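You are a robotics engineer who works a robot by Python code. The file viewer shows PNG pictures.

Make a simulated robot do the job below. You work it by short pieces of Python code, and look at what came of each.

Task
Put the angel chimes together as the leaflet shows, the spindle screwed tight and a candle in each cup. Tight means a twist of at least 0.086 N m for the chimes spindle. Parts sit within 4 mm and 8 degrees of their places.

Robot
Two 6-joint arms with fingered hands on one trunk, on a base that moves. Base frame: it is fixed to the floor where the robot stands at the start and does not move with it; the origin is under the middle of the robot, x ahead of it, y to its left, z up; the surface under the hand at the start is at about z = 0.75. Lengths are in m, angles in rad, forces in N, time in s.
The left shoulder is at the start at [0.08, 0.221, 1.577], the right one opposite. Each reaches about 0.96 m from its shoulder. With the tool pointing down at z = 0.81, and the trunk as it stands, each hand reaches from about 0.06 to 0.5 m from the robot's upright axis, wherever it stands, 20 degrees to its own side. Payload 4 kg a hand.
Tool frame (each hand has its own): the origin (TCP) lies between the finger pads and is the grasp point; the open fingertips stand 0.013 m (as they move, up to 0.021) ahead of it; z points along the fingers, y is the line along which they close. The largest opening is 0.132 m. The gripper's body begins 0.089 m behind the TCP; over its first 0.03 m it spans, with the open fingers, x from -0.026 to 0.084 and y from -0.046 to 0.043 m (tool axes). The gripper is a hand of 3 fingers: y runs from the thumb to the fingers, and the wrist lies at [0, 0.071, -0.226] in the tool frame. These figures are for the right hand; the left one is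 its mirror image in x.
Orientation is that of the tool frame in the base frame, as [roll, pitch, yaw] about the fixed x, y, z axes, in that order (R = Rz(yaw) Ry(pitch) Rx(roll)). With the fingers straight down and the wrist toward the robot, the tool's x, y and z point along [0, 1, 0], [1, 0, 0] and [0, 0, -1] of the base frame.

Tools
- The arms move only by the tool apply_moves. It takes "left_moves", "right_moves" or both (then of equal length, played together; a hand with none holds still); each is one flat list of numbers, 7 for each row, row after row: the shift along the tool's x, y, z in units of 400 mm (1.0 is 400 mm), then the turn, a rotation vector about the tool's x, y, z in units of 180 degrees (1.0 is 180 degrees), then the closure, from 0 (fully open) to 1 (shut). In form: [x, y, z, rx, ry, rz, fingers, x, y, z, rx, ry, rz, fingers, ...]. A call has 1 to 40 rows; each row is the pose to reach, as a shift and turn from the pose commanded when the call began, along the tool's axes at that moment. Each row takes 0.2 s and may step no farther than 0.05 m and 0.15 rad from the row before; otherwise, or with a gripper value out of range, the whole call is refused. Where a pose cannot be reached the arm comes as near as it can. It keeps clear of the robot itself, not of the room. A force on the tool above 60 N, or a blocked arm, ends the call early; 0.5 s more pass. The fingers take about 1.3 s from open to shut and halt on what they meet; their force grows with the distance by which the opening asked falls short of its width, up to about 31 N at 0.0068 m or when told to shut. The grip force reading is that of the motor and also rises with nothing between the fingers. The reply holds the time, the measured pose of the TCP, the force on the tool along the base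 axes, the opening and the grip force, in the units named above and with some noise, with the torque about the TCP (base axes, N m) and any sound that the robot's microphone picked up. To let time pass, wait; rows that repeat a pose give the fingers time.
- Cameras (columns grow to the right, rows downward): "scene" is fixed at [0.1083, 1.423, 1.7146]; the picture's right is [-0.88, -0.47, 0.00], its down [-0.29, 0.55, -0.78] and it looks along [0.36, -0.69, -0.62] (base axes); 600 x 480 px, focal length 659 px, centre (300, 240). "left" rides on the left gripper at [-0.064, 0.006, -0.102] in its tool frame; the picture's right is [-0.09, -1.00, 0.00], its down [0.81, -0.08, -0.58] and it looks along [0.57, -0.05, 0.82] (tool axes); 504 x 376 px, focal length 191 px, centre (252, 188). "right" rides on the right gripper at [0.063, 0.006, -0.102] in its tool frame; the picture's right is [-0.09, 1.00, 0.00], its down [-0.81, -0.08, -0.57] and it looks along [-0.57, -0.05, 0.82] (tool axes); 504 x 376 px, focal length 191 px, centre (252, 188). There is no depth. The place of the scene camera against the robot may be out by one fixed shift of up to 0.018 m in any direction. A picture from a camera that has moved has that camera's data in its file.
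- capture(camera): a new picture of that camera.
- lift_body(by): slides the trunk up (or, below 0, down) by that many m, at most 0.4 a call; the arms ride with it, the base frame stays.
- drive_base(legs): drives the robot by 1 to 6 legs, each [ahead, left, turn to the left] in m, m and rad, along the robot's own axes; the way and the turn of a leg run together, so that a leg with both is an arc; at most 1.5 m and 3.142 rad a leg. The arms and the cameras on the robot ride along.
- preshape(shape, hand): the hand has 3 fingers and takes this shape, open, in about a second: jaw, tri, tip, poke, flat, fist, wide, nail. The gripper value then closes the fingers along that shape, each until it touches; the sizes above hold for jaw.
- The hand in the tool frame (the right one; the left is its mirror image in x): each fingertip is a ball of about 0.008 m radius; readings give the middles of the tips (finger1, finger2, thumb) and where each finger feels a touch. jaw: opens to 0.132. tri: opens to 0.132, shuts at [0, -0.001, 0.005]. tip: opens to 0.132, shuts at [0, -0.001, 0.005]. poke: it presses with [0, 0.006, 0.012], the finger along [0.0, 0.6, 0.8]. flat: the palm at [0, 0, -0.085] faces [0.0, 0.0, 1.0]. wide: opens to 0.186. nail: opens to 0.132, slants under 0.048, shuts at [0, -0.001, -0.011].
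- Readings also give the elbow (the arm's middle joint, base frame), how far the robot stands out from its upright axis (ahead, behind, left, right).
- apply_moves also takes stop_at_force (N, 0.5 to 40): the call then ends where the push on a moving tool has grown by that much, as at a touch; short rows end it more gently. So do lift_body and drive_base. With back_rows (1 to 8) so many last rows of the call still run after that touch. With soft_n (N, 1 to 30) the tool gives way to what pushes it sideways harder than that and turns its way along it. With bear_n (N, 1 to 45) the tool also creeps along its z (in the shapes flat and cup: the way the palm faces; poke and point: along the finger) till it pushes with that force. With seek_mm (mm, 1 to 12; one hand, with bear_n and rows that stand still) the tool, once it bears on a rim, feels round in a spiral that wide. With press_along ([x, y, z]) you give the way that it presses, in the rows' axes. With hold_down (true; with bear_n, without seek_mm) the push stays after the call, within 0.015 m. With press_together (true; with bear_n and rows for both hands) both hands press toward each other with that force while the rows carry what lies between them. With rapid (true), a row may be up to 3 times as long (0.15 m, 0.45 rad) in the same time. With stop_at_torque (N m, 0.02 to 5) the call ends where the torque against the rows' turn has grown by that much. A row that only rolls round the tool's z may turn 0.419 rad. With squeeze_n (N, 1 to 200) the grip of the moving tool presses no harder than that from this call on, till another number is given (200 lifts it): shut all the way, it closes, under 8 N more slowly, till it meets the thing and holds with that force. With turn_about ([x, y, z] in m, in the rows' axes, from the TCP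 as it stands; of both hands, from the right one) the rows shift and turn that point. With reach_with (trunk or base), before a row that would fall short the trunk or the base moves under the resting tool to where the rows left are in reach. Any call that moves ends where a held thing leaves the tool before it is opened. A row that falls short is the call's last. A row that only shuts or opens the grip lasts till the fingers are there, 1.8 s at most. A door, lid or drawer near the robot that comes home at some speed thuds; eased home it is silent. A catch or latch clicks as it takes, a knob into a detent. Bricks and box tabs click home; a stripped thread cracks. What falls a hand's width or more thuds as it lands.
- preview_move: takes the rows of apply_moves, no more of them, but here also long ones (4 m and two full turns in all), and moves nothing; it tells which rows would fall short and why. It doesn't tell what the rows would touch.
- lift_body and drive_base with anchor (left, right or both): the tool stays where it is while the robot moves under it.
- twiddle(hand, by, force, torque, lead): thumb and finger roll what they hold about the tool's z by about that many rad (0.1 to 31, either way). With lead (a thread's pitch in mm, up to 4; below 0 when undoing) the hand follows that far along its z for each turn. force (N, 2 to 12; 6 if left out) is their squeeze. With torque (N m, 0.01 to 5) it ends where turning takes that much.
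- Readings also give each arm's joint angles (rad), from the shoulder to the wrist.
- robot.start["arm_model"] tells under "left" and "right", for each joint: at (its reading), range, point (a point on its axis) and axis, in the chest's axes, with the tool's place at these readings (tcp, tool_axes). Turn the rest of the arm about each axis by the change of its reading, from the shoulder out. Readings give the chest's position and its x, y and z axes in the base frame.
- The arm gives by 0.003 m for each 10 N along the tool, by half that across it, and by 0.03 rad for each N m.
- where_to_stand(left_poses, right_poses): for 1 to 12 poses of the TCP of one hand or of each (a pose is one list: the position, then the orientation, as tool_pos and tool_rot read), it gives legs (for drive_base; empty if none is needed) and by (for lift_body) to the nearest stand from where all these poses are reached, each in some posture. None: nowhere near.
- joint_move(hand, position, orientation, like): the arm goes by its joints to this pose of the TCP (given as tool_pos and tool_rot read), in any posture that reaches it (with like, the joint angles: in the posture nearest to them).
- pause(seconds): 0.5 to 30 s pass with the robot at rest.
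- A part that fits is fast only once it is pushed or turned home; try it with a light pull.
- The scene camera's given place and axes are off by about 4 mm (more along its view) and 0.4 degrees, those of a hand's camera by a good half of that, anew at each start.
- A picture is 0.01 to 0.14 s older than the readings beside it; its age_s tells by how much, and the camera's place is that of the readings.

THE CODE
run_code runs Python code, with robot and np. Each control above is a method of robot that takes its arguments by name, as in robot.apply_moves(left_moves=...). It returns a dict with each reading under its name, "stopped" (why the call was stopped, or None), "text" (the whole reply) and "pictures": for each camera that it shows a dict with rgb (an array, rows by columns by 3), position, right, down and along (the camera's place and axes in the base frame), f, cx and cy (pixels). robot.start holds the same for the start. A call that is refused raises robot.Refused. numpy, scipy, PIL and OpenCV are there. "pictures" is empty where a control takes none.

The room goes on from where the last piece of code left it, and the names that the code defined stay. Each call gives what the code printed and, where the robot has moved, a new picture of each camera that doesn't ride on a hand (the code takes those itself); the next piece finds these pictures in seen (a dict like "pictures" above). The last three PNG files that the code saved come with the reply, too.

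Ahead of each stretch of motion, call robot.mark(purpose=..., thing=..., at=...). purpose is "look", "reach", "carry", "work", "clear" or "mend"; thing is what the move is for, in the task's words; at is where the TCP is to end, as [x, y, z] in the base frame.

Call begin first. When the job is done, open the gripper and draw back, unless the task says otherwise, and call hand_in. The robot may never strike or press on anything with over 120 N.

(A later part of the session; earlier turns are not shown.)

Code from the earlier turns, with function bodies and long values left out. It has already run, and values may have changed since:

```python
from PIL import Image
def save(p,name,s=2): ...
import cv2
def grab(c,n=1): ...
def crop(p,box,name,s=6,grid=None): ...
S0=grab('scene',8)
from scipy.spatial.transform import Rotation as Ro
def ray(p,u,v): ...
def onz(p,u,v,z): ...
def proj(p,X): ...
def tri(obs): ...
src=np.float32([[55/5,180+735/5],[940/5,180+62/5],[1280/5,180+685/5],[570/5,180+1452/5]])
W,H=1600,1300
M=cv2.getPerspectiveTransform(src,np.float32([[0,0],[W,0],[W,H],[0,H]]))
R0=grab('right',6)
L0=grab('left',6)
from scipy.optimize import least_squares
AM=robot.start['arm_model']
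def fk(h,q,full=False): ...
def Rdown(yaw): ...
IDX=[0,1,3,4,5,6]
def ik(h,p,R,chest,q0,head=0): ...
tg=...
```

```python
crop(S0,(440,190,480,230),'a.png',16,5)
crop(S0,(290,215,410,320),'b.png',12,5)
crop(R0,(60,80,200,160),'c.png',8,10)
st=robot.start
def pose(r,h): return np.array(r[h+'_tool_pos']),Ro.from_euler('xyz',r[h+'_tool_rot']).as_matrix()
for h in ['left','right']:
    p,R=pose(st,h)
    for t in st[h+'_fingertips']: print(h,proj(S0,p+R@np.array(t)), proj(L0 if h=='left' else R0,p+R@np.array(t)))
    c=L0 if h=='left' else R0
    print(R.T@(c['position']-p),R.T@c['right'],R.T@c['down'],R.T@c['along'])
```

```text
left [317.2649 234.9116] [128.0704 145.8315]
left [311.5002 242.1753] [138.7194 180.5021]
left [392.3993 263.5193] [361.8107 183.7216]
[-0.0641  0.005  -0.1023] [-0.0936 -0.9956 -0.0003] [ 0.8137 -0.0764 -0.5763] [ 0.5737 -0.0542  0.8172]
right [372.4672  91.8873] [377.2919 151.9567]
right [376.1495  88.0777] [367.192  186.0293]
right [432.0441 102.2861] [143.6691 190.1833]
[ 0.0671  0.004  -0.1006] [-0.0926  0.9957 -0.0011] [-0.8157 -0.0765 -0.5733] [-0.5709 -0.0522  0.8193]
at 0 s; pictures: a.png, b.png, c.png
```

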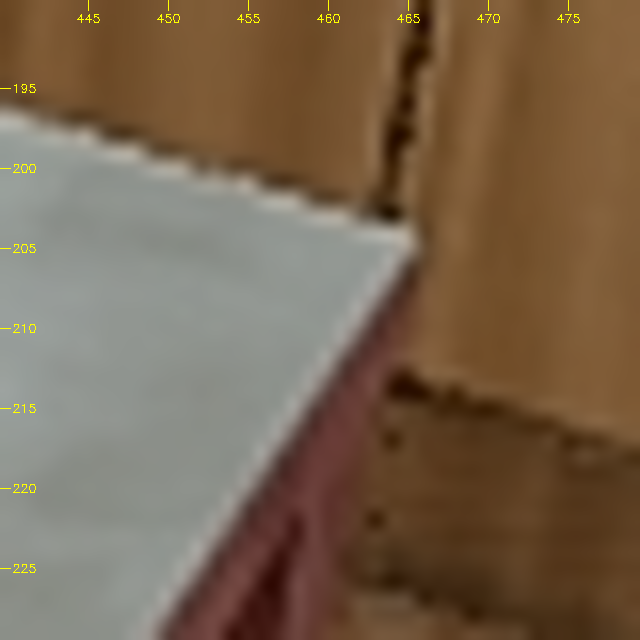

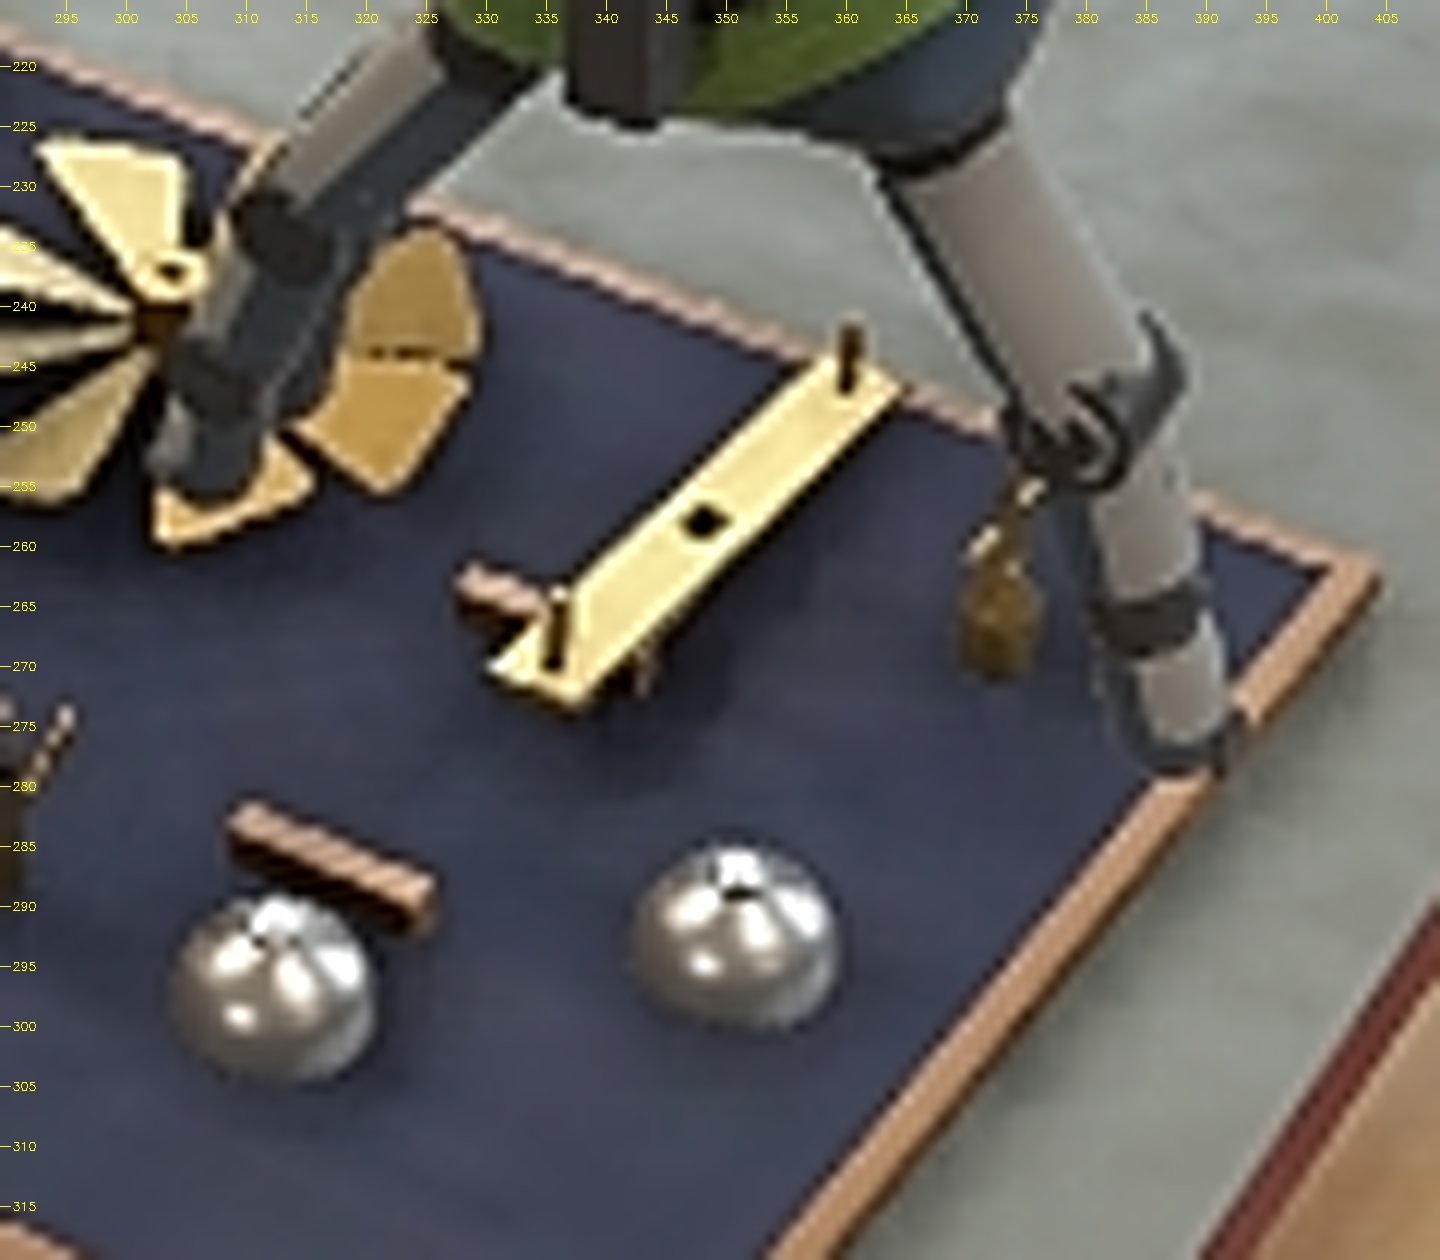

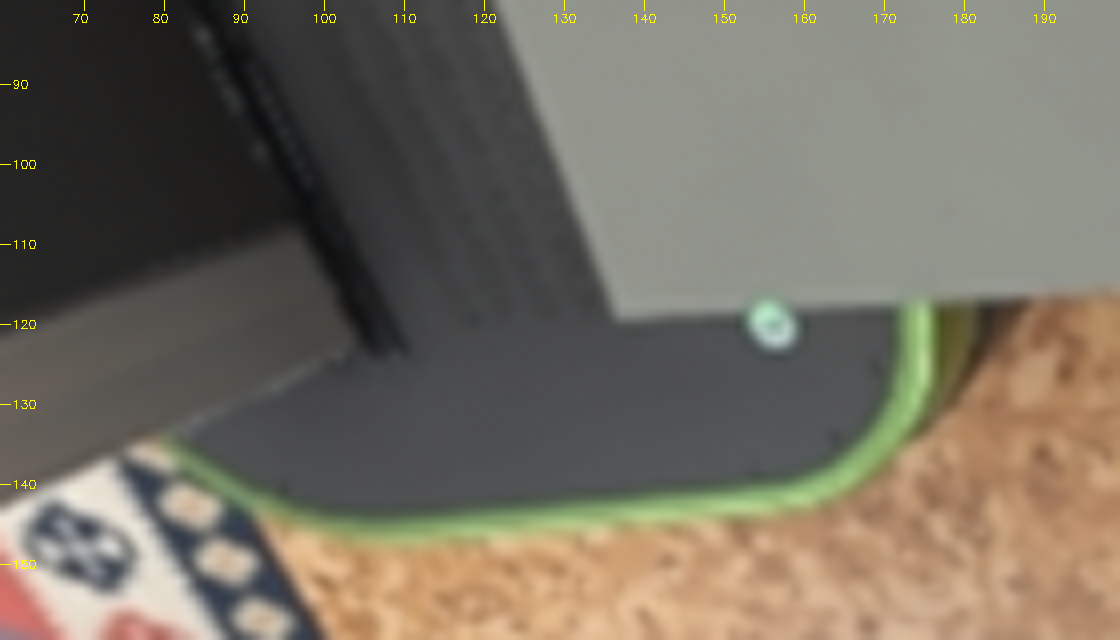

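```python
for i in range(4):
    r=robot.capture(camera='right'); p=r['pictures']['right']; print(list(r.keys()),p['position'],p['along'])
for i in range(3):
    r=robot.capture(camera='left'); p=r['pictures']['left']; print(p['position'],p['along'])
print({k:{kk:vv for kk,vv in v.items() if kk!='rgb'} for k,v in st['pictures'].items()})
print(st['right_tool_pos'],st['right_tool_rot'],st['left_tool_pos'],st['left_tool_rot'])
pl,Rl=pose(st,'left')
pts=[(onz(R0,136.3,119.5,.75),(465.5,204.2)),(onz(L0,243.5,90.5,.76),(339,340.5)),(onz(L0,124.5,86.3,.752),(256,317)),(pl+Rl@np.array(st['left_fingertips'][2]),(387.5,274.5)),(pl+Rl@np.array(st['left_fingertips'][1]),(306,251.5))]
def shifted(p,d):
    q=dict(p);q['position']=np.array(p['position'])+d[:3]
    if len(d)>3:
        Rr=Ro.from_rotvec(d[3:6]).as_matrix()
        for k in ['right','down','along']: q[k]=Rr@np.array(p[k])
    return q
s=least_squares(lambda d:np.r_[np.concatenate([proj(shifted(S0,d),X)-uv for X,uv in pts]),d[:3]/.015,d[3:]/.005],np.zeros(6))
print(s.x,s.fun); DS=s.x
S0c=shifted(S0,DS)
for n,(u,v,z) in dict(bell1=(312.3,297.5,.757),bell2=(350.8,293.5,.757),bar=(348,258,.78),pinL=(335.7,270,.78),pinR=(360,247,.78),top=(372.5,269,.755),fan=(303.5,237,.775),carrier=(268,268,.80),c1=(229.5,251.5,.78),c2=(242,241,.78),c3=(253.5,230.5,.78),post=(265,221,.78),spin=(276,211.5,.78),rackcorner=(286.5,218,.753)).items():
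    print(n,onz(S0c,u,v,z))
```

```text
['stopped', 'text', 'taken', 'pictures'] [0.5821 0.0613 1.0898] [-0.054  -0.5725 -0.8181]
['stopped', 'text', 'taken', 'pictures'] [0.5821 0.0613 1.0898] [-0.054  -0.5725 -0.8181]
['stopped', 'text', 'taken', 'pictures'] [0.5821 0.0613 1.0898] [-0.054  -0.5725 -0.8181]
['stopped', 'text', 'taken', 'pictures'] [0.5821 0.0613 1.0898] [-0.054  -0.5725 -0.8181]
[0.4473 0.5302 1.0903] [-0.055   0.5721 -0.8183]
[0.4473 0.5302 1.0903] [-0.055   0.5721 -0.8183]
[0.4473 0.5302 1.0903] [-0.055   0.5721 -0.8183]
{'scene': {'position': array([0.1083, 1.423 , 1.7146]), 'right': array([-0.8847, -0.4662,  0.    ]), 'down': array([-0.2903,  0.5509, -0.7824]), 'along': array([ 0.3648, -0.6922, -0.6227]), 'f': 659.4, 'cx': 300.0, 'cy': 240.0, 'age_s': 0.121}, 'right': {'position': array([0.5821, 0.0613, 1.0898]), 'right': array([ 0.9956, -0.0934, -0.0003]), 'down': array([-0.0762, -0.8145,  0.5751]), 'along': array([-0.054 , -0.5725, -0.8181]), 'f': 191.0, 'cx': 252.0, 'cy': 188.0, 'age_s': 0.087}, 'left': {'position': array([0.4473, 0.5302, 1.0903]), 'right': array([-0.9957, -0.0928,  0.0021]), 'down': array([-0.0748,  0.8149,  0.5748]), 'along': array([-0.055 ,  0.5721, -0.8183]), 'f': 191.0, 'cx': 252.0, 'cy': 188.0, 'age_s': 0.108}}
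[0.5779, -0.006, 0.9893] [-3.14, 0.002, 1.57] [0.4422, 0.5941, 0.9879] [-3.14, 0.002, 1.57]
[-0.0034 -0.0092  0.0117 -0.0042 -0.0015 -0.001 ] [ 0.2223 -0.2453  0.383   0.0919 -0.8337 -0.7505 -0.3167 -0.3804  0.6024  1.0201 -0.2273 -0.6118  0.7786 -0.8397 -0.306  -0.204 ]
bell1 [0.5607 0.4891 0.757 ]
bell2 [0.493  0.4393 0.757 ]
bar [0.5373 0.359  0.78  ]
pinL [0.5441 0.409  0.78  ]
pinR [0.5293 0.3104 0.78  ]
top [0.4838 0.3407 0.755 ]
fan [0.6637 0.332  0.775 ]
carrier [0.6666 0.4922 0.8   ]
c1 [0.7846 0.4632 0.78  ]
c2 [0.7797 0.4173 0.78  ]
c3 [0.7767 0.3706 0.78  ]
post [0.7716 0.3254 0.78  ]
spin [0.7673 0.279  0.78  ]
rackcorner [0.7495 0.2586 0.753 ]
at 0 s; pictures: none, as the robot has not moved
```

```python
KP=[('left','post',(.772,.325,.86),-45),('left','postup',(.772,.325,.95),-45),('left','c4',(.788,.51,.83),-35),('left','c4up',(.788,.51,.90),-35),('left','spin',(.767,.279,.80),-45),('left','bell',(.493,.439,.765),-35),('left','top',(.484,.341,.77),-40),('left','cupN',(.604,.136,.82),-60),('left','cupF',(.684,.056,.82),-60),('left','hi',(.644,.096,1.08),-75),('right','bar',(.537,.359,.775),261),('right','barp',(.644,.096,.9),270),('right','barq',(.644,.096,.9),180)]
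QL=[0.2,0.5,0,1,0.5,-1,-2.2];QR=[-0.2,0.5,0,1,-0.5,-1,2.2]
for ch in [(0.004,0.003,1.28),(0.004,0.1,1.3),(0.04,0.1,1.33),(0.04,0.1,1.38),(0.04,0.15,1.35),(0.04,0.05,1.33)]:
    row=[]
    for h,n,p,y in KP:
        q,e,mg=ik(h,p,Rdown(y),np.array(ch),QL if h=='left' else QR)
        row.append('%s %s'%(n,('%.2f'%mg) if e<1e-3 else 'X%.3f'%e))
    print(ch,row)
ch=np.array((0.04,0.1,1.35))
for h,n,p,y in KP:
    q,e,mg=ik(h,p,Rdown(y),ch,QL if h=='left' else QR)
    print(n,q.round(2),round(e,4),'elbow',fk(h,q,True)[2][3]+ch)
# robot's base front and the cart's front edge
print('base front',[onz(R0,176,122,z) for z in (.2,.25,.3)],[onz(S0c,459,425,z) for z in (.2,.25,.3)])
print('cart front',onz(S0c,465.5,204.2,.75),onz(S0c,290,478,.75))
print('leaflet',onz(S0c,256,317,.75),onz(S0c,114,470,.75),[onz(S0c,188,192.4,z) for z in (1.0,1.05,1.1)])
```

```text
(0.004, 0.003, 1.28) ['post 0.60', 'postup 0.50', 'c4 X0.015', 'c4up X0.002', 'spin 0.74', 'bell 0.40', 'top 0.51', 'cupN 0.53', 'cupF 0.63', 'hi 0.11', 'bar X0.166', 'barp X0.123', 'barq X0.400']
(0.004, 0.1, 1.3) ['post 0.75', 'postup 0.56', 'c4 X0.002', 'c4up 0.62', 'spin 0.66', 'bell 0.63', 'top 0.55', 'cupN 0.53', 'cupF 0.68', 'hi 0.17', 'bar X0.164', 'barp X0.096', 'barq X0.374']
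(0.04, 0.1, 1.33) ['post 0.72', 'postup 0.52', 'c4 0.63', 'c4up 0.66', 'spin 0.83', 'bell 0.65', 'top 0.61', 'cupN 0.55', 'cupF 0.66', 'hi 0.15', 'bar X0.165', 'barp X0.099', 'barq X0.378']
(0.04, 0.1, 1.38) ['post 0.83', 'postup 0.63', 'c4 X0.002', 'c4up 0.72', 'spin 0.61', 'bell 0.73', 'top 0.74', 'cupN 0.66', 'cupF 0.79', 'hi 0.24', 'bar X0.002', 'barp X0.097', 'barq X0.002']
(0.04, 0.15, 1.35) ['post 0.74', 'postup 0.54', 'c4 0.63', 'c4up 0.74', 'spin 0.68', 'bell 0.70', 'top 0.58', 'cupN 0.57', 'cupF 0.74', 'hi 0.21', 'bar X0.179', 'barp X0.083', 'barq X0.370']
(0.04, 0.05, 1.33) ['post 0.67', 'postup 0.56', 'c4 0.46', 'c4up 0.61', 'spin 0.83', 'bell 0.53', 'top 0.62', 'cupN 0.58', 'cupF 0.66', 'hi 0.13', 'bar X0.160', 'barp X0.114', 'barq X0.395']
post [-0.07  0.67  0.    1.02 -0.54 -1.24 -2.22] 0.0 elbow [0.3788 0.2998 1.082 ]
postup [-0.07  0.71  0.    1.21 -0.51 -1.44 -2.34] 0.0 elbow [0.389  0.2991 1.0924]
c4 [ 0.21  0.87  0.    0.55 -0.56 -0.96 -2.17] 0.0 elbow [0.4212 0.3831 1.1405]
c4up [ 0.21  0.83  0.    0.85 -0.49 -1.18 -2.32] 0.0 elbow [0.4108 0.381  1.1254]
spin [-0.15  0.69  0.    0.8  -0.61 -1.12 -2.04] 0.0 elbow [0.3823 0.2789 1.0877]
bell [ 0.18 -0.11  0.    1.83 -0.5  -1.23 -2.32] 0.0 elbow [0.1145 0.3186 0.9738]
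top [-0.1  -0.15  0.    1.89 -0.57 -1.34 -2.15] 0.0 elbow [0.0968 0.3208 0.9743]
cupN [-0.47  0.27  0.    1.54 -0.58 -1.42 -2.17] 0.0 elbow [0.2391 0.2561 1.0003]
cupF [-0.53  0.6   0.    1.02 -0.62 -1.29 -2.01] 0.0 elbow [0.3266 0.1949 1.0641]
hi [-0.48  0.66  0.    1.74 -0.46 -1.82 -2.65] 0.0 elbow [0.3468 0.1981 1.0787]
bar [-0.71  0.89  0.    0.03  0.81 -0.12  3.  ] 0.157 elbow [0.3556 0.0813 1.1442]
barp [-0.31  0.35  0.    1.64  0.11 -1.26  3.  ] 0.0983 elbow [ 0.2734 -0.0719  1.0118]
barq [-0.5   0.57  0.    1.66 -0.96 -2.01  3.  ] 0.3863 elbow [ 0.3208 -0.0118  1.0545]
base front [array([ 0.2112, -0.1609,  0.2   ]), array([ 0.232 , -0.1484,  0.25  ]), array([ 0.2529, -0.1359,  0.3   ])] [array([0.2334, 0.2252, 0.2   ]), array([0.2291, 0.2642, 0.25  ]), array([0.2249, 0.3031, 0.3   ])]
cart front [ 0.3734 -0.0117  0.75  ] [0.4016 0.8834 0.75  ]
leaflet [0.641  0.5897 0.75  ] [0.6668 1.0064 0.75  ] [array([0.797 , 0.5674, 1.    ]), array([0.7494, 0.6257, 1.05  ]), array([0.7017, 0.684 , 1.1   ])]
at 0 s; pictures: none, as the robot has not moved
```

```python
QR=[-0.4,0.5,0,1,-0.5,-1,-2.2];QL=[0.,0.5,0,1,-0.5,-1,-2.2]
for ch in [(0.06,0.1,1.36),(0.06,0.13,1.38),(0.06,0.16,1.38),(0.06,0.16,1.42)]:
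    row=[]
    for h,n,p,y in KP+[('right','barq2',(.644,.096,.93),180)]:
        q,e,mg=ik(h,p,Rdown(y),np.array(ch),QL if h=='left' else QR)
        row.append('%s %s'%(n,('%.2f'%mg) if e<1e-3 else 'X%.3f'%e))
    print(ch,row)
S1=grab('scene',12)
A=np.diag([3,3,1.])@M
big=cv2.warpPerspective(np.clip(S1['rgb']*1.5,0,255).astype(np.uint8),np.array([[1,0,-90],[0,1,-600],[0,0,1.]])@A,(1200,900),flags=cv2.INTER_LANCZOS4)
Image.fromarray(big).save('a.png')
print([onz(R0,u,v,.775) for u,v in [(292.3,27),(306.5,25.5),(292.3,2),(297,7),(303,7),(297,20),(302.3,20)]])
```

```text
(0.06, 0.1, 1.36) ['post 0.75', 'postup 0.54', 'c4 0.69', 'c4up 0.66', 'spin 0.86', 'bell 0.69', 'top 0.65', 'cupN 0.59', 'cupF 0.69', 'hi 0.17', 'bar 0.72', 'barp 0.29', 'barq X0.023', 'barq2 X0.037']
(0.06, 0.13, 1.38) ['post 0.78', 'postup 0.57', 'c4 0.65', 'c4up 0.72', 'spin 0.75', 'bell 0.76', 'top 0.68', 'cupN 0.62', 'cupF 0.75', 'hi 0.22', 'bar 0.81', 'barp 0.25', 'barq X0.012', 'barq2 X0.026']
(0.06, 0.16, 1.38) ['post 0.76', 'postup 0.55', 'c4 0.69', 'c4up 0.76', 'spin 0.69', 'bell 0.75', 'top 0.62', 'cupN 0.60', 'cupF 0.75', 'hi 0.23', 'bar 0.81', 'barp 0.19', 'barq X0.009', 'barq2 X0.023']
(0.06, 0.16, 1.42) ['post 0.82', 'postup 0.64', 'c4 0.40', 'c4up 0.82', 'spin 0.33', 'bell 0.86', 'top 0.72', 'cupN 0.70', 'cupF 0.50', 'hi 0.30', 'bar 0.78', 'barp 0.22', 'barq 0.05', 'barq2 X0.004']
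[array([0.6353, 0.0841, 0.775 ]), array([0.6531, 0.0839, 0.775 ]), array([0.6347, 0.1072, 0.775 ]), array([0.6405, 0.1023, 0.775 ]), array([0.6477, 0.1016, 0.775 ]), array([0.641 , 0.0903, 0.775 ]), array([0.6475, 0.0897, 0.775 ])]
at 0 s; pictures: a.png
```

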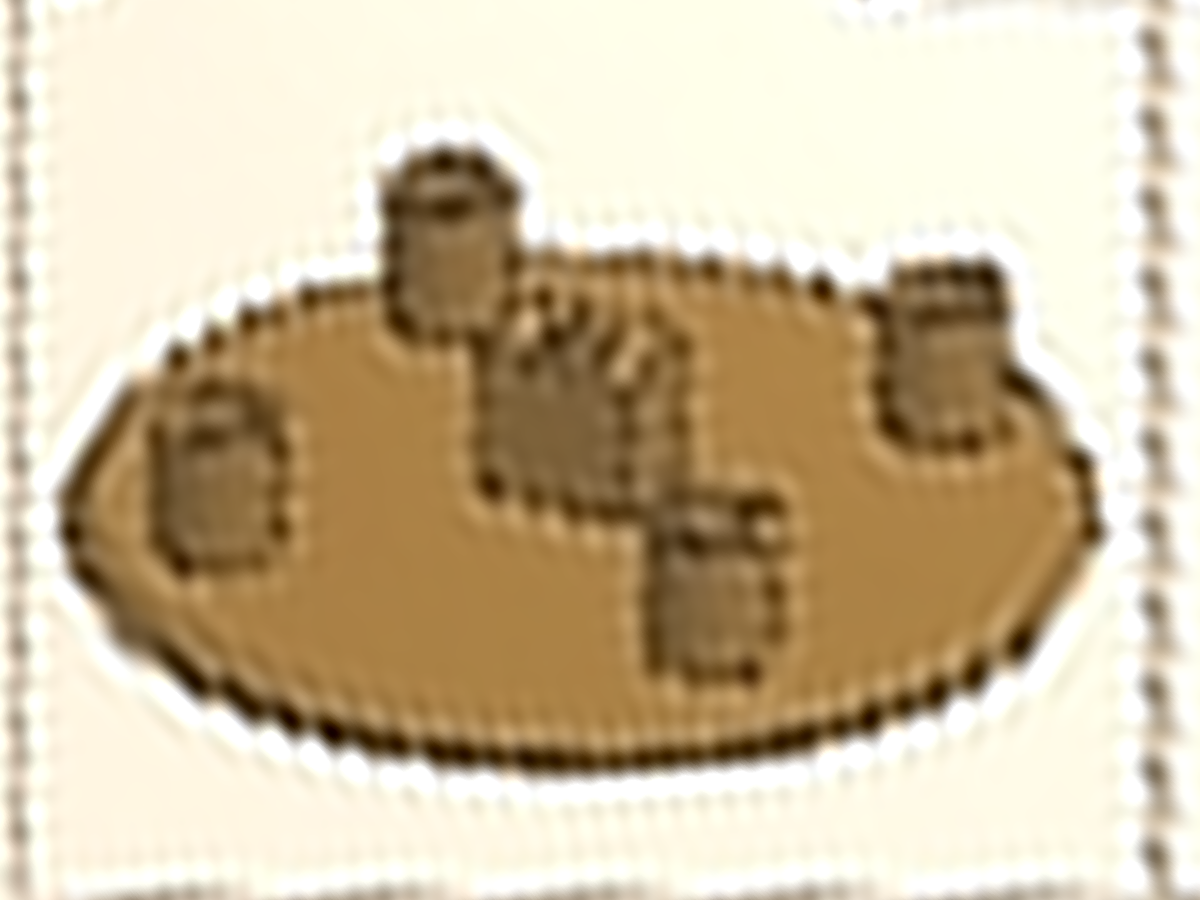

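```python
LAST={}
def upd(r,show=True):
    global LAST
    LAST=r
    if show:
        print('t',r.get('time'),'stopped:',r['stopped'])
        for h in ['left','right']:
            if h+'_tool_pos' in r: print(' ',h,r[h+'_tool_pos'],np.degrees(r[h+'_tool_rot']).round(2),'F',r[h+'_ft_force'],'M',r[h+'_moment'],'gap',r[h+'_finger_gap'],'g',r[h+'_gripper_force'])
    return r
PICS={}
def snap(name,c,n=4):
    p=grab(c,n)
    if c!='scene':
        p['tool']=pose(LAST,c); p['tips']=np.array(LAST[c+'_fingertips'])
        t,R=p['tool']; print(name,'cam in tool',R.T@(p['position']-t),R.T@p['along'])
    p['cam']=c; PICS[name]=p; return p
for n,p,c in [('L0',L0,'left'),('R0',R0,'right')]:
    p['tool']=pose(st,c);p['tips']=np.array(st[c+'_fingertips']);p['cam']=c;PICS[n]=p
S0['cam']='scene';PICS['S0']=S0
robot.mark(purpose='reach',thing='chimes post',at=[0.772,0.325,0.86])
r=upd(robot.drive_base(legs=[[0.055,0.127,0]]))
print(r['text'])
L1=snap('L1','left');R1=snap('R1','right')
crop(L1,(0,0,504,376),'a.png',3,20);crop(R1,(0,0,504,376),'b.png',3,20)
```

```text
t 2.2 stopped: None
  left [0.4968, 0.7208, 0.9889] [-179.91    0.11   89.95] F [-0.2, 0.8, -0.4] M [0.04, -0.02, 0.04] gap 0.1316 g 0.1
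  right [0.6327, 0.1219, 0.9891] [-179.91    0.11   89.95] F [-0.4, 0.8, -0.4] M [0.03, -0.03, 0.0] gap 0.1318 g 0.0
time: 2.2
left_tool_pos: [0.4968, 0.7208, 0.9889]
left_tool_rot: [-3.14, 0.002, 1.57]
left_ft_force: [-0.2, 0.8, -0.4]
left_moment: [0.04, -0.02, 0.04]
left_finger_gap: 0.1316
left_gripper_force: 0.1
left_shape: jaw
left_fingertips: [[-0.0123, 0.0743, 0.0053], [0.0119, 0.0736, 0.0046], [0.0002, -0.0751, 0.0041]]
left_joint angles: [0.712, 0.552, 0.0, 0.948, -0.483, -2.016, -0.806]
left_elbow: [0.3082, 0.4951, 1.2794]
right_tool_pos: [0.6327, 0.1219, 0.9891]
right_tool_rot: [-3.14, 0.002, 1.57]
right_ft_force: [-0.4, 0.8, -0.4]
right_moment: [0.03, -0.03, 0.0]
right_finger_gap: 0.1318
right_gripper_force: 0.0
right_shape: jaw
right_fingertips: [[0.0129, 0.0738, 0.0045], [-0.0122, 0.0744, 0.0051], [-0.0008, -0.0755, 0.004]]
right_joint angles: [-0.363, 0.723, 0.0, 0.646, 0.255, -2.021, 0.396]
right_elbow: [0.3929, 0.0069, 1.32]
trunk travel left (down, up): [-0.83, 0.01]
robot x, y, heading: [0.0576, 0.1261, 0.0]
stands out: [0.712, 0.29, 0.649, 0.312]
chest position: [0.0595, 0.1287, 1.5775]
chest axes: [[1.0, 0.0, -0.0026], [0.0, 1.0, -0.0009], [0.0026, 0.0009, 1.0]]
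L1 cam in tool [-0.0654  0.0053 -0.1018] [ 0.5725 -0.0554  0.818 ]
R1 cam in tool [ 0.0642  0.0056 -0.1012] [-0.5716 -0.0518  0.8188]
at 2 s; pictures: scene, a.png, b.png
```

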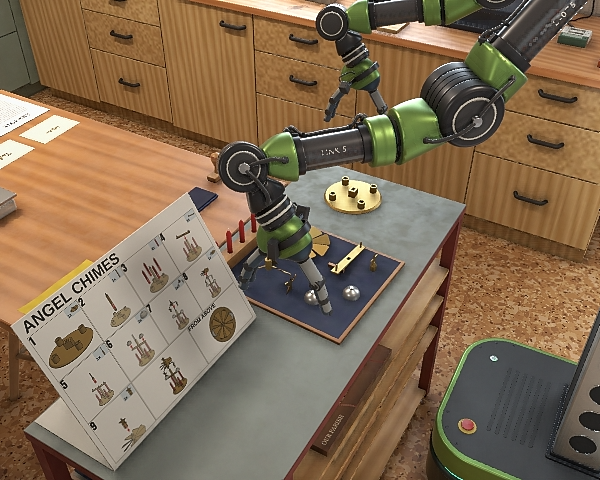

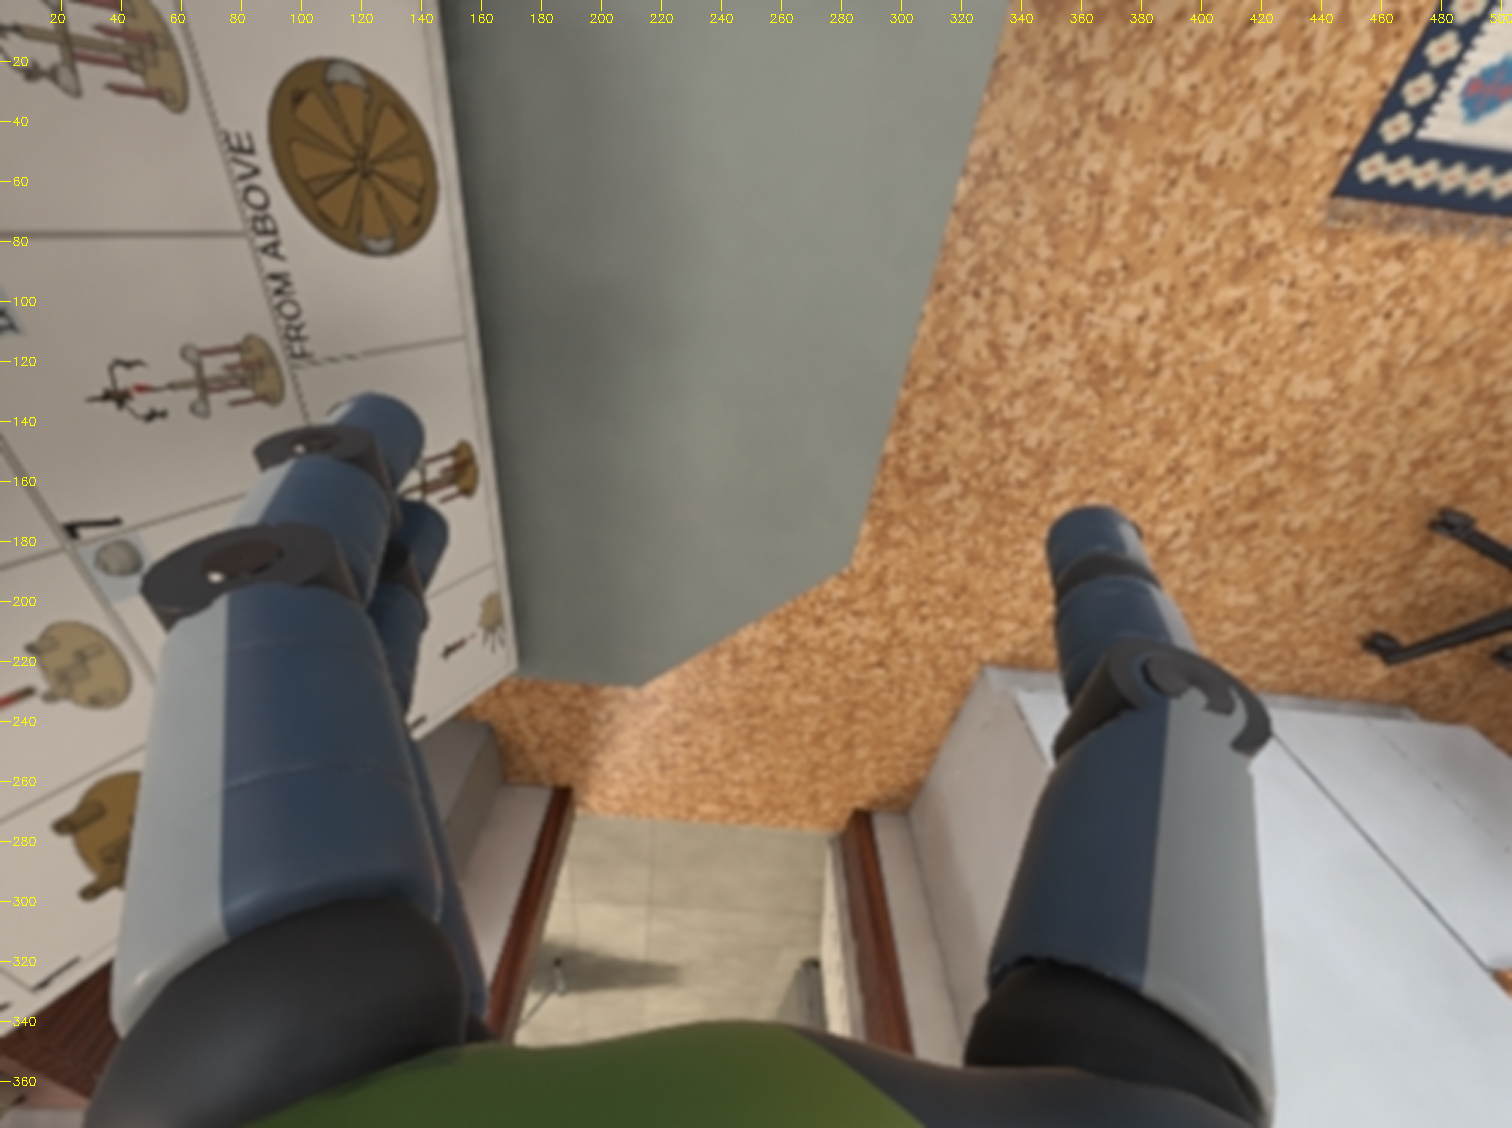

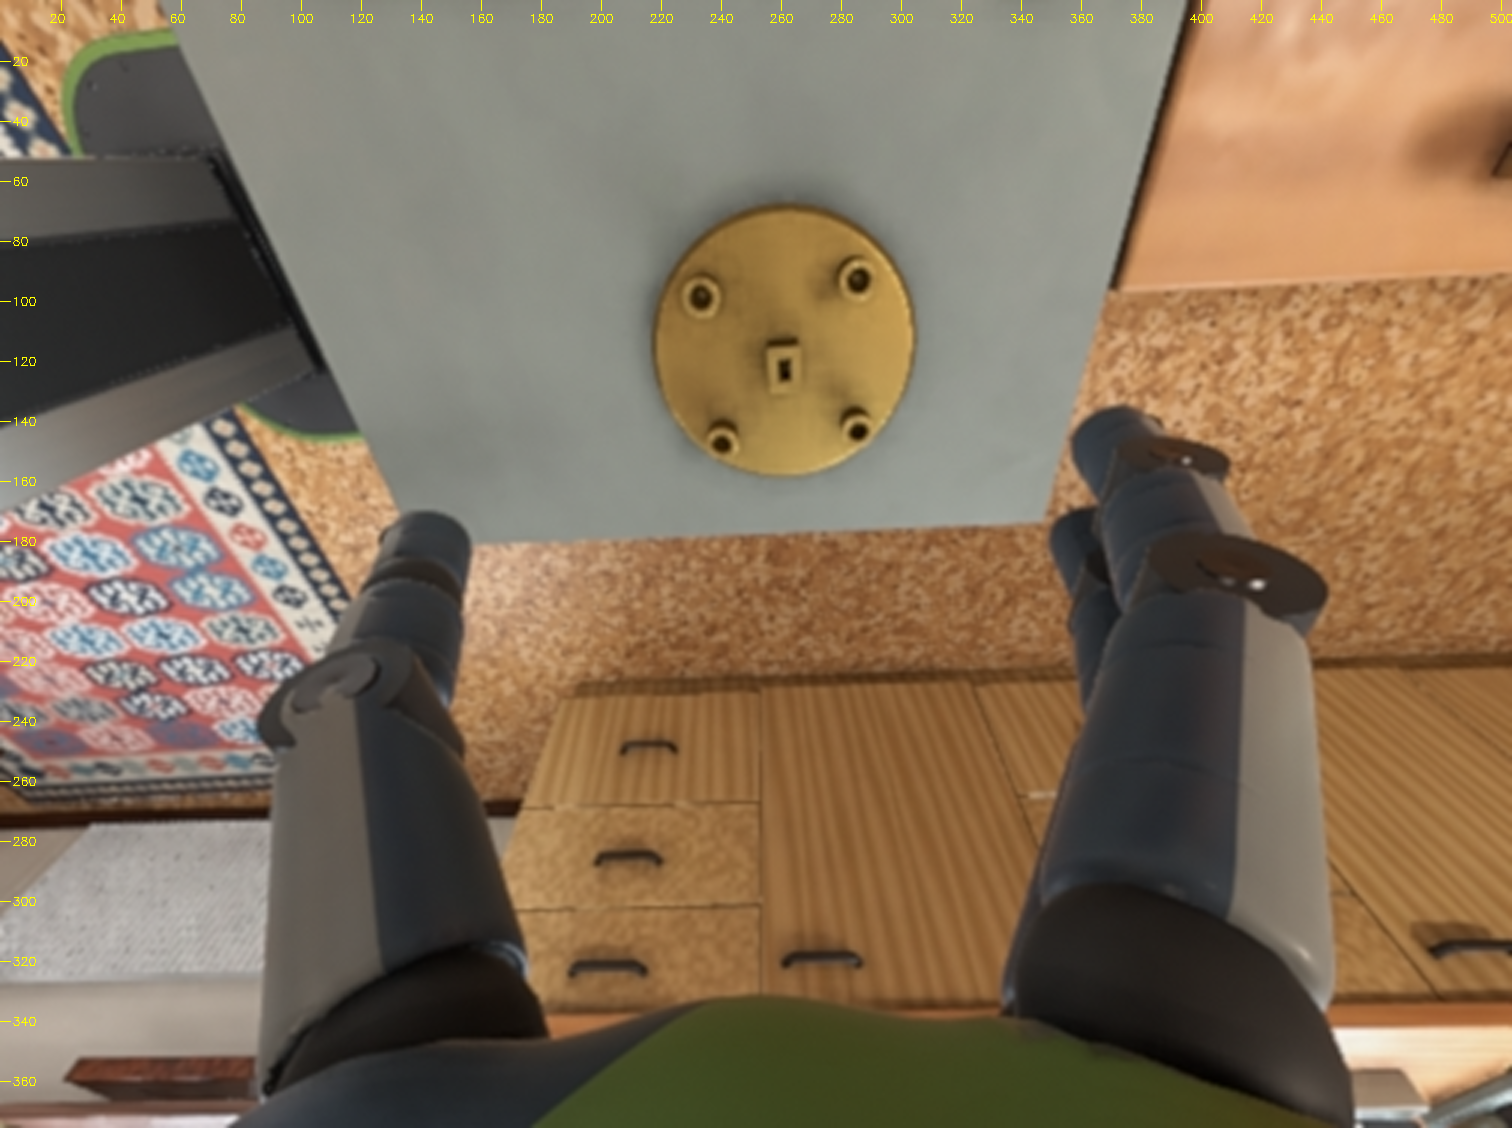

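```python
print(L1['position']-L0['position'],R1['position']-R0['position'])
S2=snap('S2','scene',8)
crop(S2,(315,165,395,225),'a.png',14,5);crop(R1,(210,60,312,165),'b.png',10,10)
from scipy.spatial.transform import Slerp
from scipy.ndimage import gaussian_filter1d
def cur(h): return pose(LAST,h)
def dense(p0,R0_,g0,wps,blend=0.02):
    # wps: list of (pos,R,closure); returns a smooth dense path
    P_=[np.array(p0,float)]+[np.array(w[0],float) for w in wps];Rs=[R0_]+[w[1] for w in wps];G=[g0]+[w[2] for w in wps]
    ps=[P_[0]];qs=[Ro.from_matrix(Rs[0]).as_quat()];gs=[G[0]]
    for i in range(len(wps)):
        rv=Ro.from_matrix(Rs[i].T@Rs[i+1]).as_rotvec()
        L=max(np.linalg.norm(P_[i+1]-P_[i]),np.linalg.norm(rv)/3,1e-4);n=max(2,int(L/0.0005))
        for t in np.linspace(0,1,n+1)[1:]:
            ps.append(P_[i]+(P_[i+1]-P_[i])*t);q=(Ro.from_matrix(Rs[i])*Ro.from_rotvec(rv*t)).as_quat()
            qs.append(q if q@qs[-1]>0 else -q);gs.append(G[i]+(G[i+1]-G[i])*t)
    X=np.c_[ps,qs,gs]
    if len(wps)>1 and blend>0:
        sg=blend/0.0005/2;k=min(int(4*sg)+1,len(X)-1)
        Y=np.r_[2*X[0]-X[k:0:-1],X,2*X[-1]-X[-2:-k-2:-1]]
        X=gaussian_filter1d(Y,sg,axis=0,radius=k)[k:-k]
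    return X
def rows_of(X,p0,R0_,n):
    t=np.arange(1,n+1)/n; s=0.35*t+0.65*(0.5-0.5*np.cos(np.pi*t)); out=[]
    for a in s*(len(X)-1):
        i=min(int(a),len(X)-2);x=X[i]+(X[i+1]-X[i])*(a-i)
        out.append(np.r_[R0_.T@(x[:3]-p0)/0.4,Ro.from_matrix(R0_.T@Ro.from_quat(x[3:7]).as_matrix()).as_rotvec()/np.pi,np.clip(x[7],0,1)])
    return np.array(out)
GR={'left':0.,'right':0.}
def plan(step=0.045,blend=0.02,nmin=2,**W):
    D={};n=nmin
    for h,w in W.items():
        p0,R0_=cur(h);w=[(a[0],a[1] if np.ndim(a[1]) else Rdown(a[1]),a[2] if len(a)>2 else GR[h]) for a in w]
        X=dense(p0,R0_,GR[h],w,blend);D[h]=(X,p0,R0_)
        n=max(n,int(np.ceil(len(X)*0.0005*1.38/step)))
    return {h+'_moves':rows_of(*D[h],n) for h in D}
def run(pl,show=True,**kw):
    r=robot.apply_moves(**{k:np.asarray(v).ravel().tolist() for k,v in pl.items()},**kw)
    for k,v in pl.items(): GR[k[:-6]]=float(np.asarray(v).reshape(-1,7)[-1,6])
    return upd(r,show)
def prev(pl):
    r=robot.preview_move(**{k:np.asarray(v).ravel().tolist() for k,v in pl.items()});print([len(v) for v in pl.values()],r['text']);return r
def lean(yaw,deg):  # tool down at this yaw, then turned about its own y
    return Rdown(yaw)@Ro.from_euler('y',deg,degrees=True).as_matrix()
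RP=lean(225,-18);print(RP)
pl=plan(left=[((0.60,0.44,1.13),-15)],right=[((0.53,-0.04,1.02),RP)])
prev(pl)
for h,p,R,q0 in [('left',(0.60,0.44,1.13),Rdown(-15),QL),('right',(0.53,-0.04,1.02),RP,QR)]:
    print(ik(h,p,R,np.array(LAST['chest position']),q0))
```

```text
[0.0549 0.1254 0.0005] [0.0564 0.125  0.0004]
[[-0.6725 -0.7071  0.2185]
 [-0.6725  0.7071  0.2185]
 [-0.309   0.     -0.9511]]
[25, 25] left hand would fall short: row 2, 3, 4, 5, 6, 7, 8 (row 2: joint 5 at its end (1 is at the shoulder); short by 0.007 m and 0.035 rad; another posture of the arm reaches the last pose; with reach_with the robot looks for a place from which the rows are in reach)
right hand would fall short: row 2, 3, 4, 5, 6, 7, 8, 9, 10, 11, 12, 13, 14, 15, 16, 17, 18, 19, 20, 21, 22, 23, 24, 25 (row 2: joint 5 at its end (1 is at the shoulder); short by 0.007 m and 0.052 rad; another posture of the arm reaches the last pose; with reach_with the robot looks for a place from which the rows are in reach)
left fingertips at the last pose, as now bent (base frame): [[0.569, 0.37, 1.125], [0.592, 0.364, 1.125], [0.619, 0.511, 1.126]]
right fingertips at the last pose, as now bent (base frame): [[0.469, 0.005, 1.012], [0.485, 0.021, 1.019], [0.582, -0.093, 1.016]]
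(array([ 0.0546,  0.2471,  0.    ,  1.8226, -0.6708, -1.7656, -2.1267]), np.float64(1.0450842296747576e-11), np.float64(0.24148744825170732))
(array([-0.1837, -0.2142,  0.    ,  1.9845, -0.4477, -1.1584, -2.0077]), np.float64(7.478264110584833e-15), np.float64(0.5810990074366049))
at 2 s; pictures: scene, a.png, b.png
```

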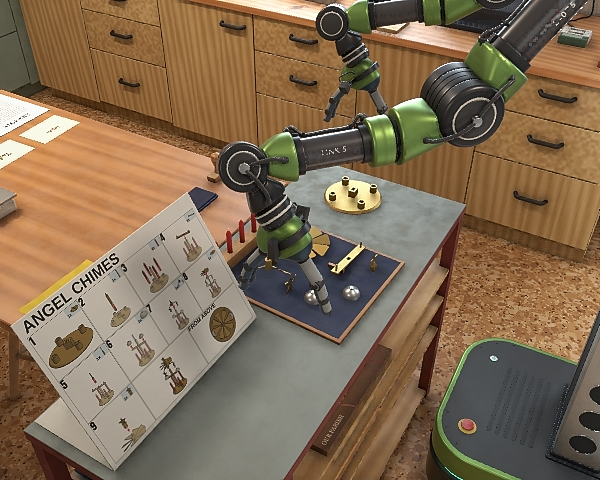

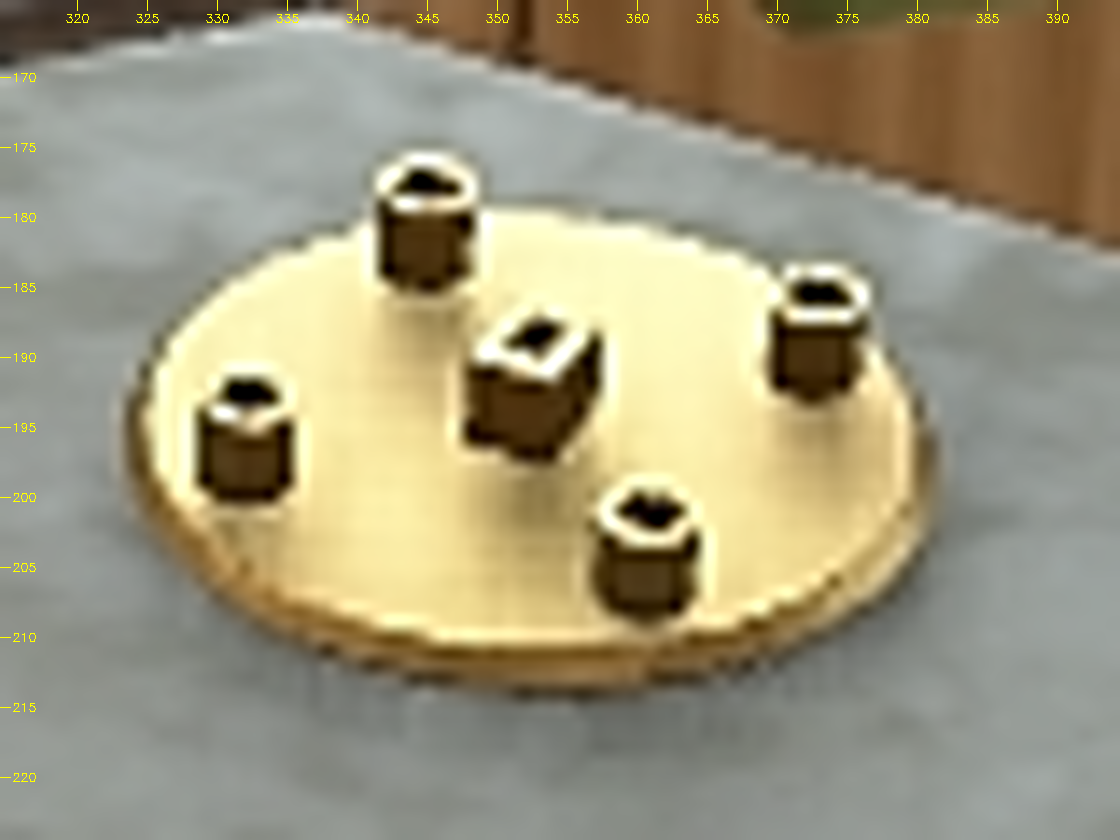

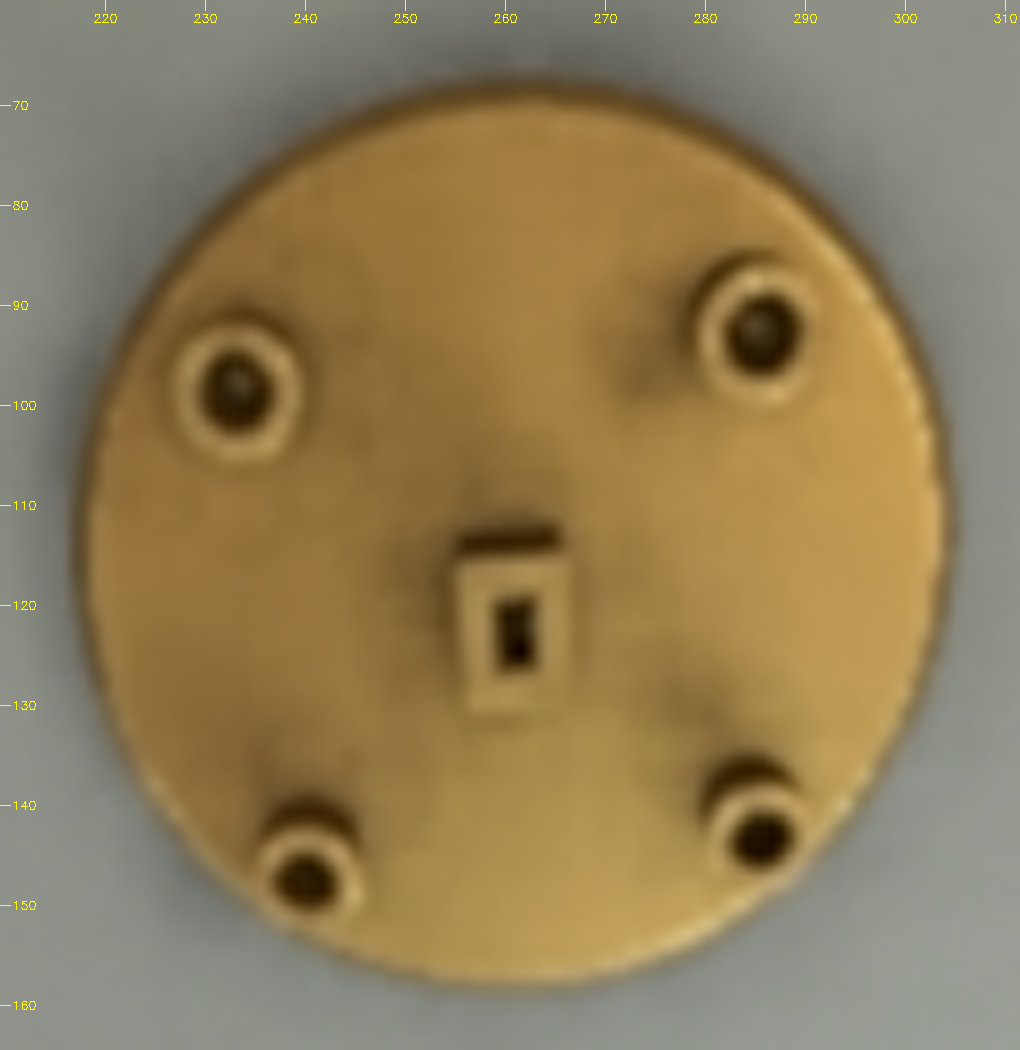

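```python
def jpath(h,p,R,q0,n=8):
    ch=np.array(LAST['chest position']);qa=np.array(LAST[h+'_joint angles']);qb,e,mg=ik(h,p,R,ch,q0);p0,R0_=cur(h)
    off=p0-(fk(h,qa)[0]+ch);w=[]
    for t in np.linspace(0,1,n+1)[1:]:
        a,b=fk(h,qa+(qb-qa)*t);w.append((a+ch+off*(1-t),b))
    return w
wl=jpath('left',(0.60,0.44,1.13),Rdown(-15),QL);wr=jpath('right',(0.53,-0.04,1.02),RP,QR)
for w in (wl,wr):
    for a,b in w: print(a,b[:,2],Ro.from_matrix(b).as_euler('xyz',degrees=True).round(0))
pl=plan(left=wl,right=wr);prev(pl);
```

```text
[0.5323 0.6887 1.0017] [ 0.054  -0.0269 -0.9982] [177.   1.  77.]
[0.561  0.653  1.0163] [ 0.0823 -0.0587 -0.9949] [174.   1.  64.]
[0.5829 0.6152 1.0325] [ 0.0906 -0.0866 -0.9921] [173.   1.  50.]
[0.5978 0.5767 1.0499] [ 0.0822 -0.1042 -0.9912] [172.  -0.  37.]
[0.6063 0.5389 1.0684] [ 0.0625 -0.1065 -0.9924] [173.  -1.  24.]
[0.6089 0.503  1.0879] [ 0.0377 -0.0903 -0.9952] [175.  -1.  10.]
[0.6065 0.4698 1.1084] [ 0.0147 -0.0544 -0.9984] [177.  -1.  -2.]
[0.6  0.44 1.13] [-0. -0. -1.] [-180.   -0.  -15.]
[0.6499 0.1214 0.9679] [ 0.1602  0.1585 -0.9743] [169.  -7. 103.]
[0.6568 0.117  0.9584] [ 0.2656  0.2997 -0.9163] [158.  -8. 119.]
[0.6524 0.1079 0.9573] [ 0.3136  0.4141 -0.8545] [149.  -4. 136.]
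[0.6375 0.093  0.9615] [ 0.3117  0.49   -0.8141] [145.   3. 152.]
[0.6146 0.0712 0.9689] [ 0.2785  0.5159 -0.8102] [146.  12. 169.]
[0.5871 0.0417 0.9797] [ 0.238   0.4816 -0.8435] [ 153.   19. -173.]
[0.5581 0.0044 0.9955] [ 0.2129  0.3819 -0.8994] [ 166.   22. -154.]
[ 0.53 -0.04  1.02] [ 0.2185  0.2185 -0.9511] [ 180.   18. -135.]
[27, 27] every row is in reach
left fingertips at the last pose, as now bent (base frame): [[0.569, 0.37, 1.125], [0.592, 0.364, 1.125], [0.619, 0.511, 1.126]]
right fingertips at the last pose, as now bent (base frame): [[0.469, 0.005, 1.012], [0.485, 0.021, 1.019], [0.582, -0.093, 1.016]]
at 2 s; pictures: scene
```

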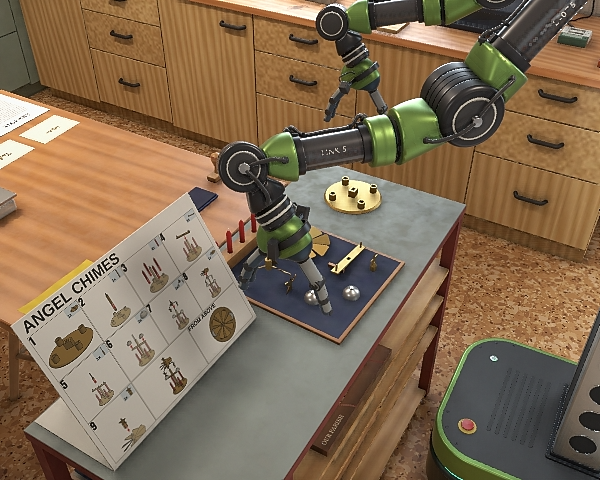

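```python
RP=lean(235,-30)
wl=jpath('left',(0.61,0.43,1.13),Rdown(-15),QL);wr=jpath('right',(0.555,-0.025,1.02),RP,QR)
pl=plan(left=wl,right=wr);r=prev(pl)
if 'every row' in r['text']:
    robot.mark(purpose='reach',thing='chimes post',at=[0.772,0.325,0.86])
    run(pl)
    L2=snap('L2','left');R2=snap('R2','right');S3=snap('S3','scene',8)
    crop(L2,(0,0,504,376),'a.png',3,20);crop(R2,(0,0,504,376),'b.png',3,20);crop(S3,(200,170,420,350),'c.png',7,10)
```

```text
[30, 30] every row is in reach
left fingertips at the last pose, as now bent (base frame): [[0.579, 0.36, 1.125], [0.602, 0.354, 1.125], [0.629, 0.501, 1.126]]
right fingertips at the last pose, as now bent (base frame): [[0.488, 0.01, 1.01], [0.5, 0.027, 1.022], [0.616, -0.067, 1.017]]
t 9.4 stopped: None
  left [0.6108, 0.4287, 1.1301] [-179.74    0.06  -14.95] F [0.6, 0.2, -0.4] M [-0.02, -0.04, -0.01] gap 0.1316 g 0.0
  right [0.5532, -0.026, 1.0197] [ 179.51   29.97 -125.36] F [0.1, 0.6, 0.2] M [0.01, -0.03, 0.02] gap 0.1318 g 0.0
L2 cam in tool [-0.0659  0.0066 -0.1025] [ 0.5733 -0.0524  0.8176]
R2 cam in tool [ 0.0627  0.0073 -0.1017] [-0.5722 -0.0525  0.8185]
at 9 s; pictures: scene, a.png, b.png, c.png
```

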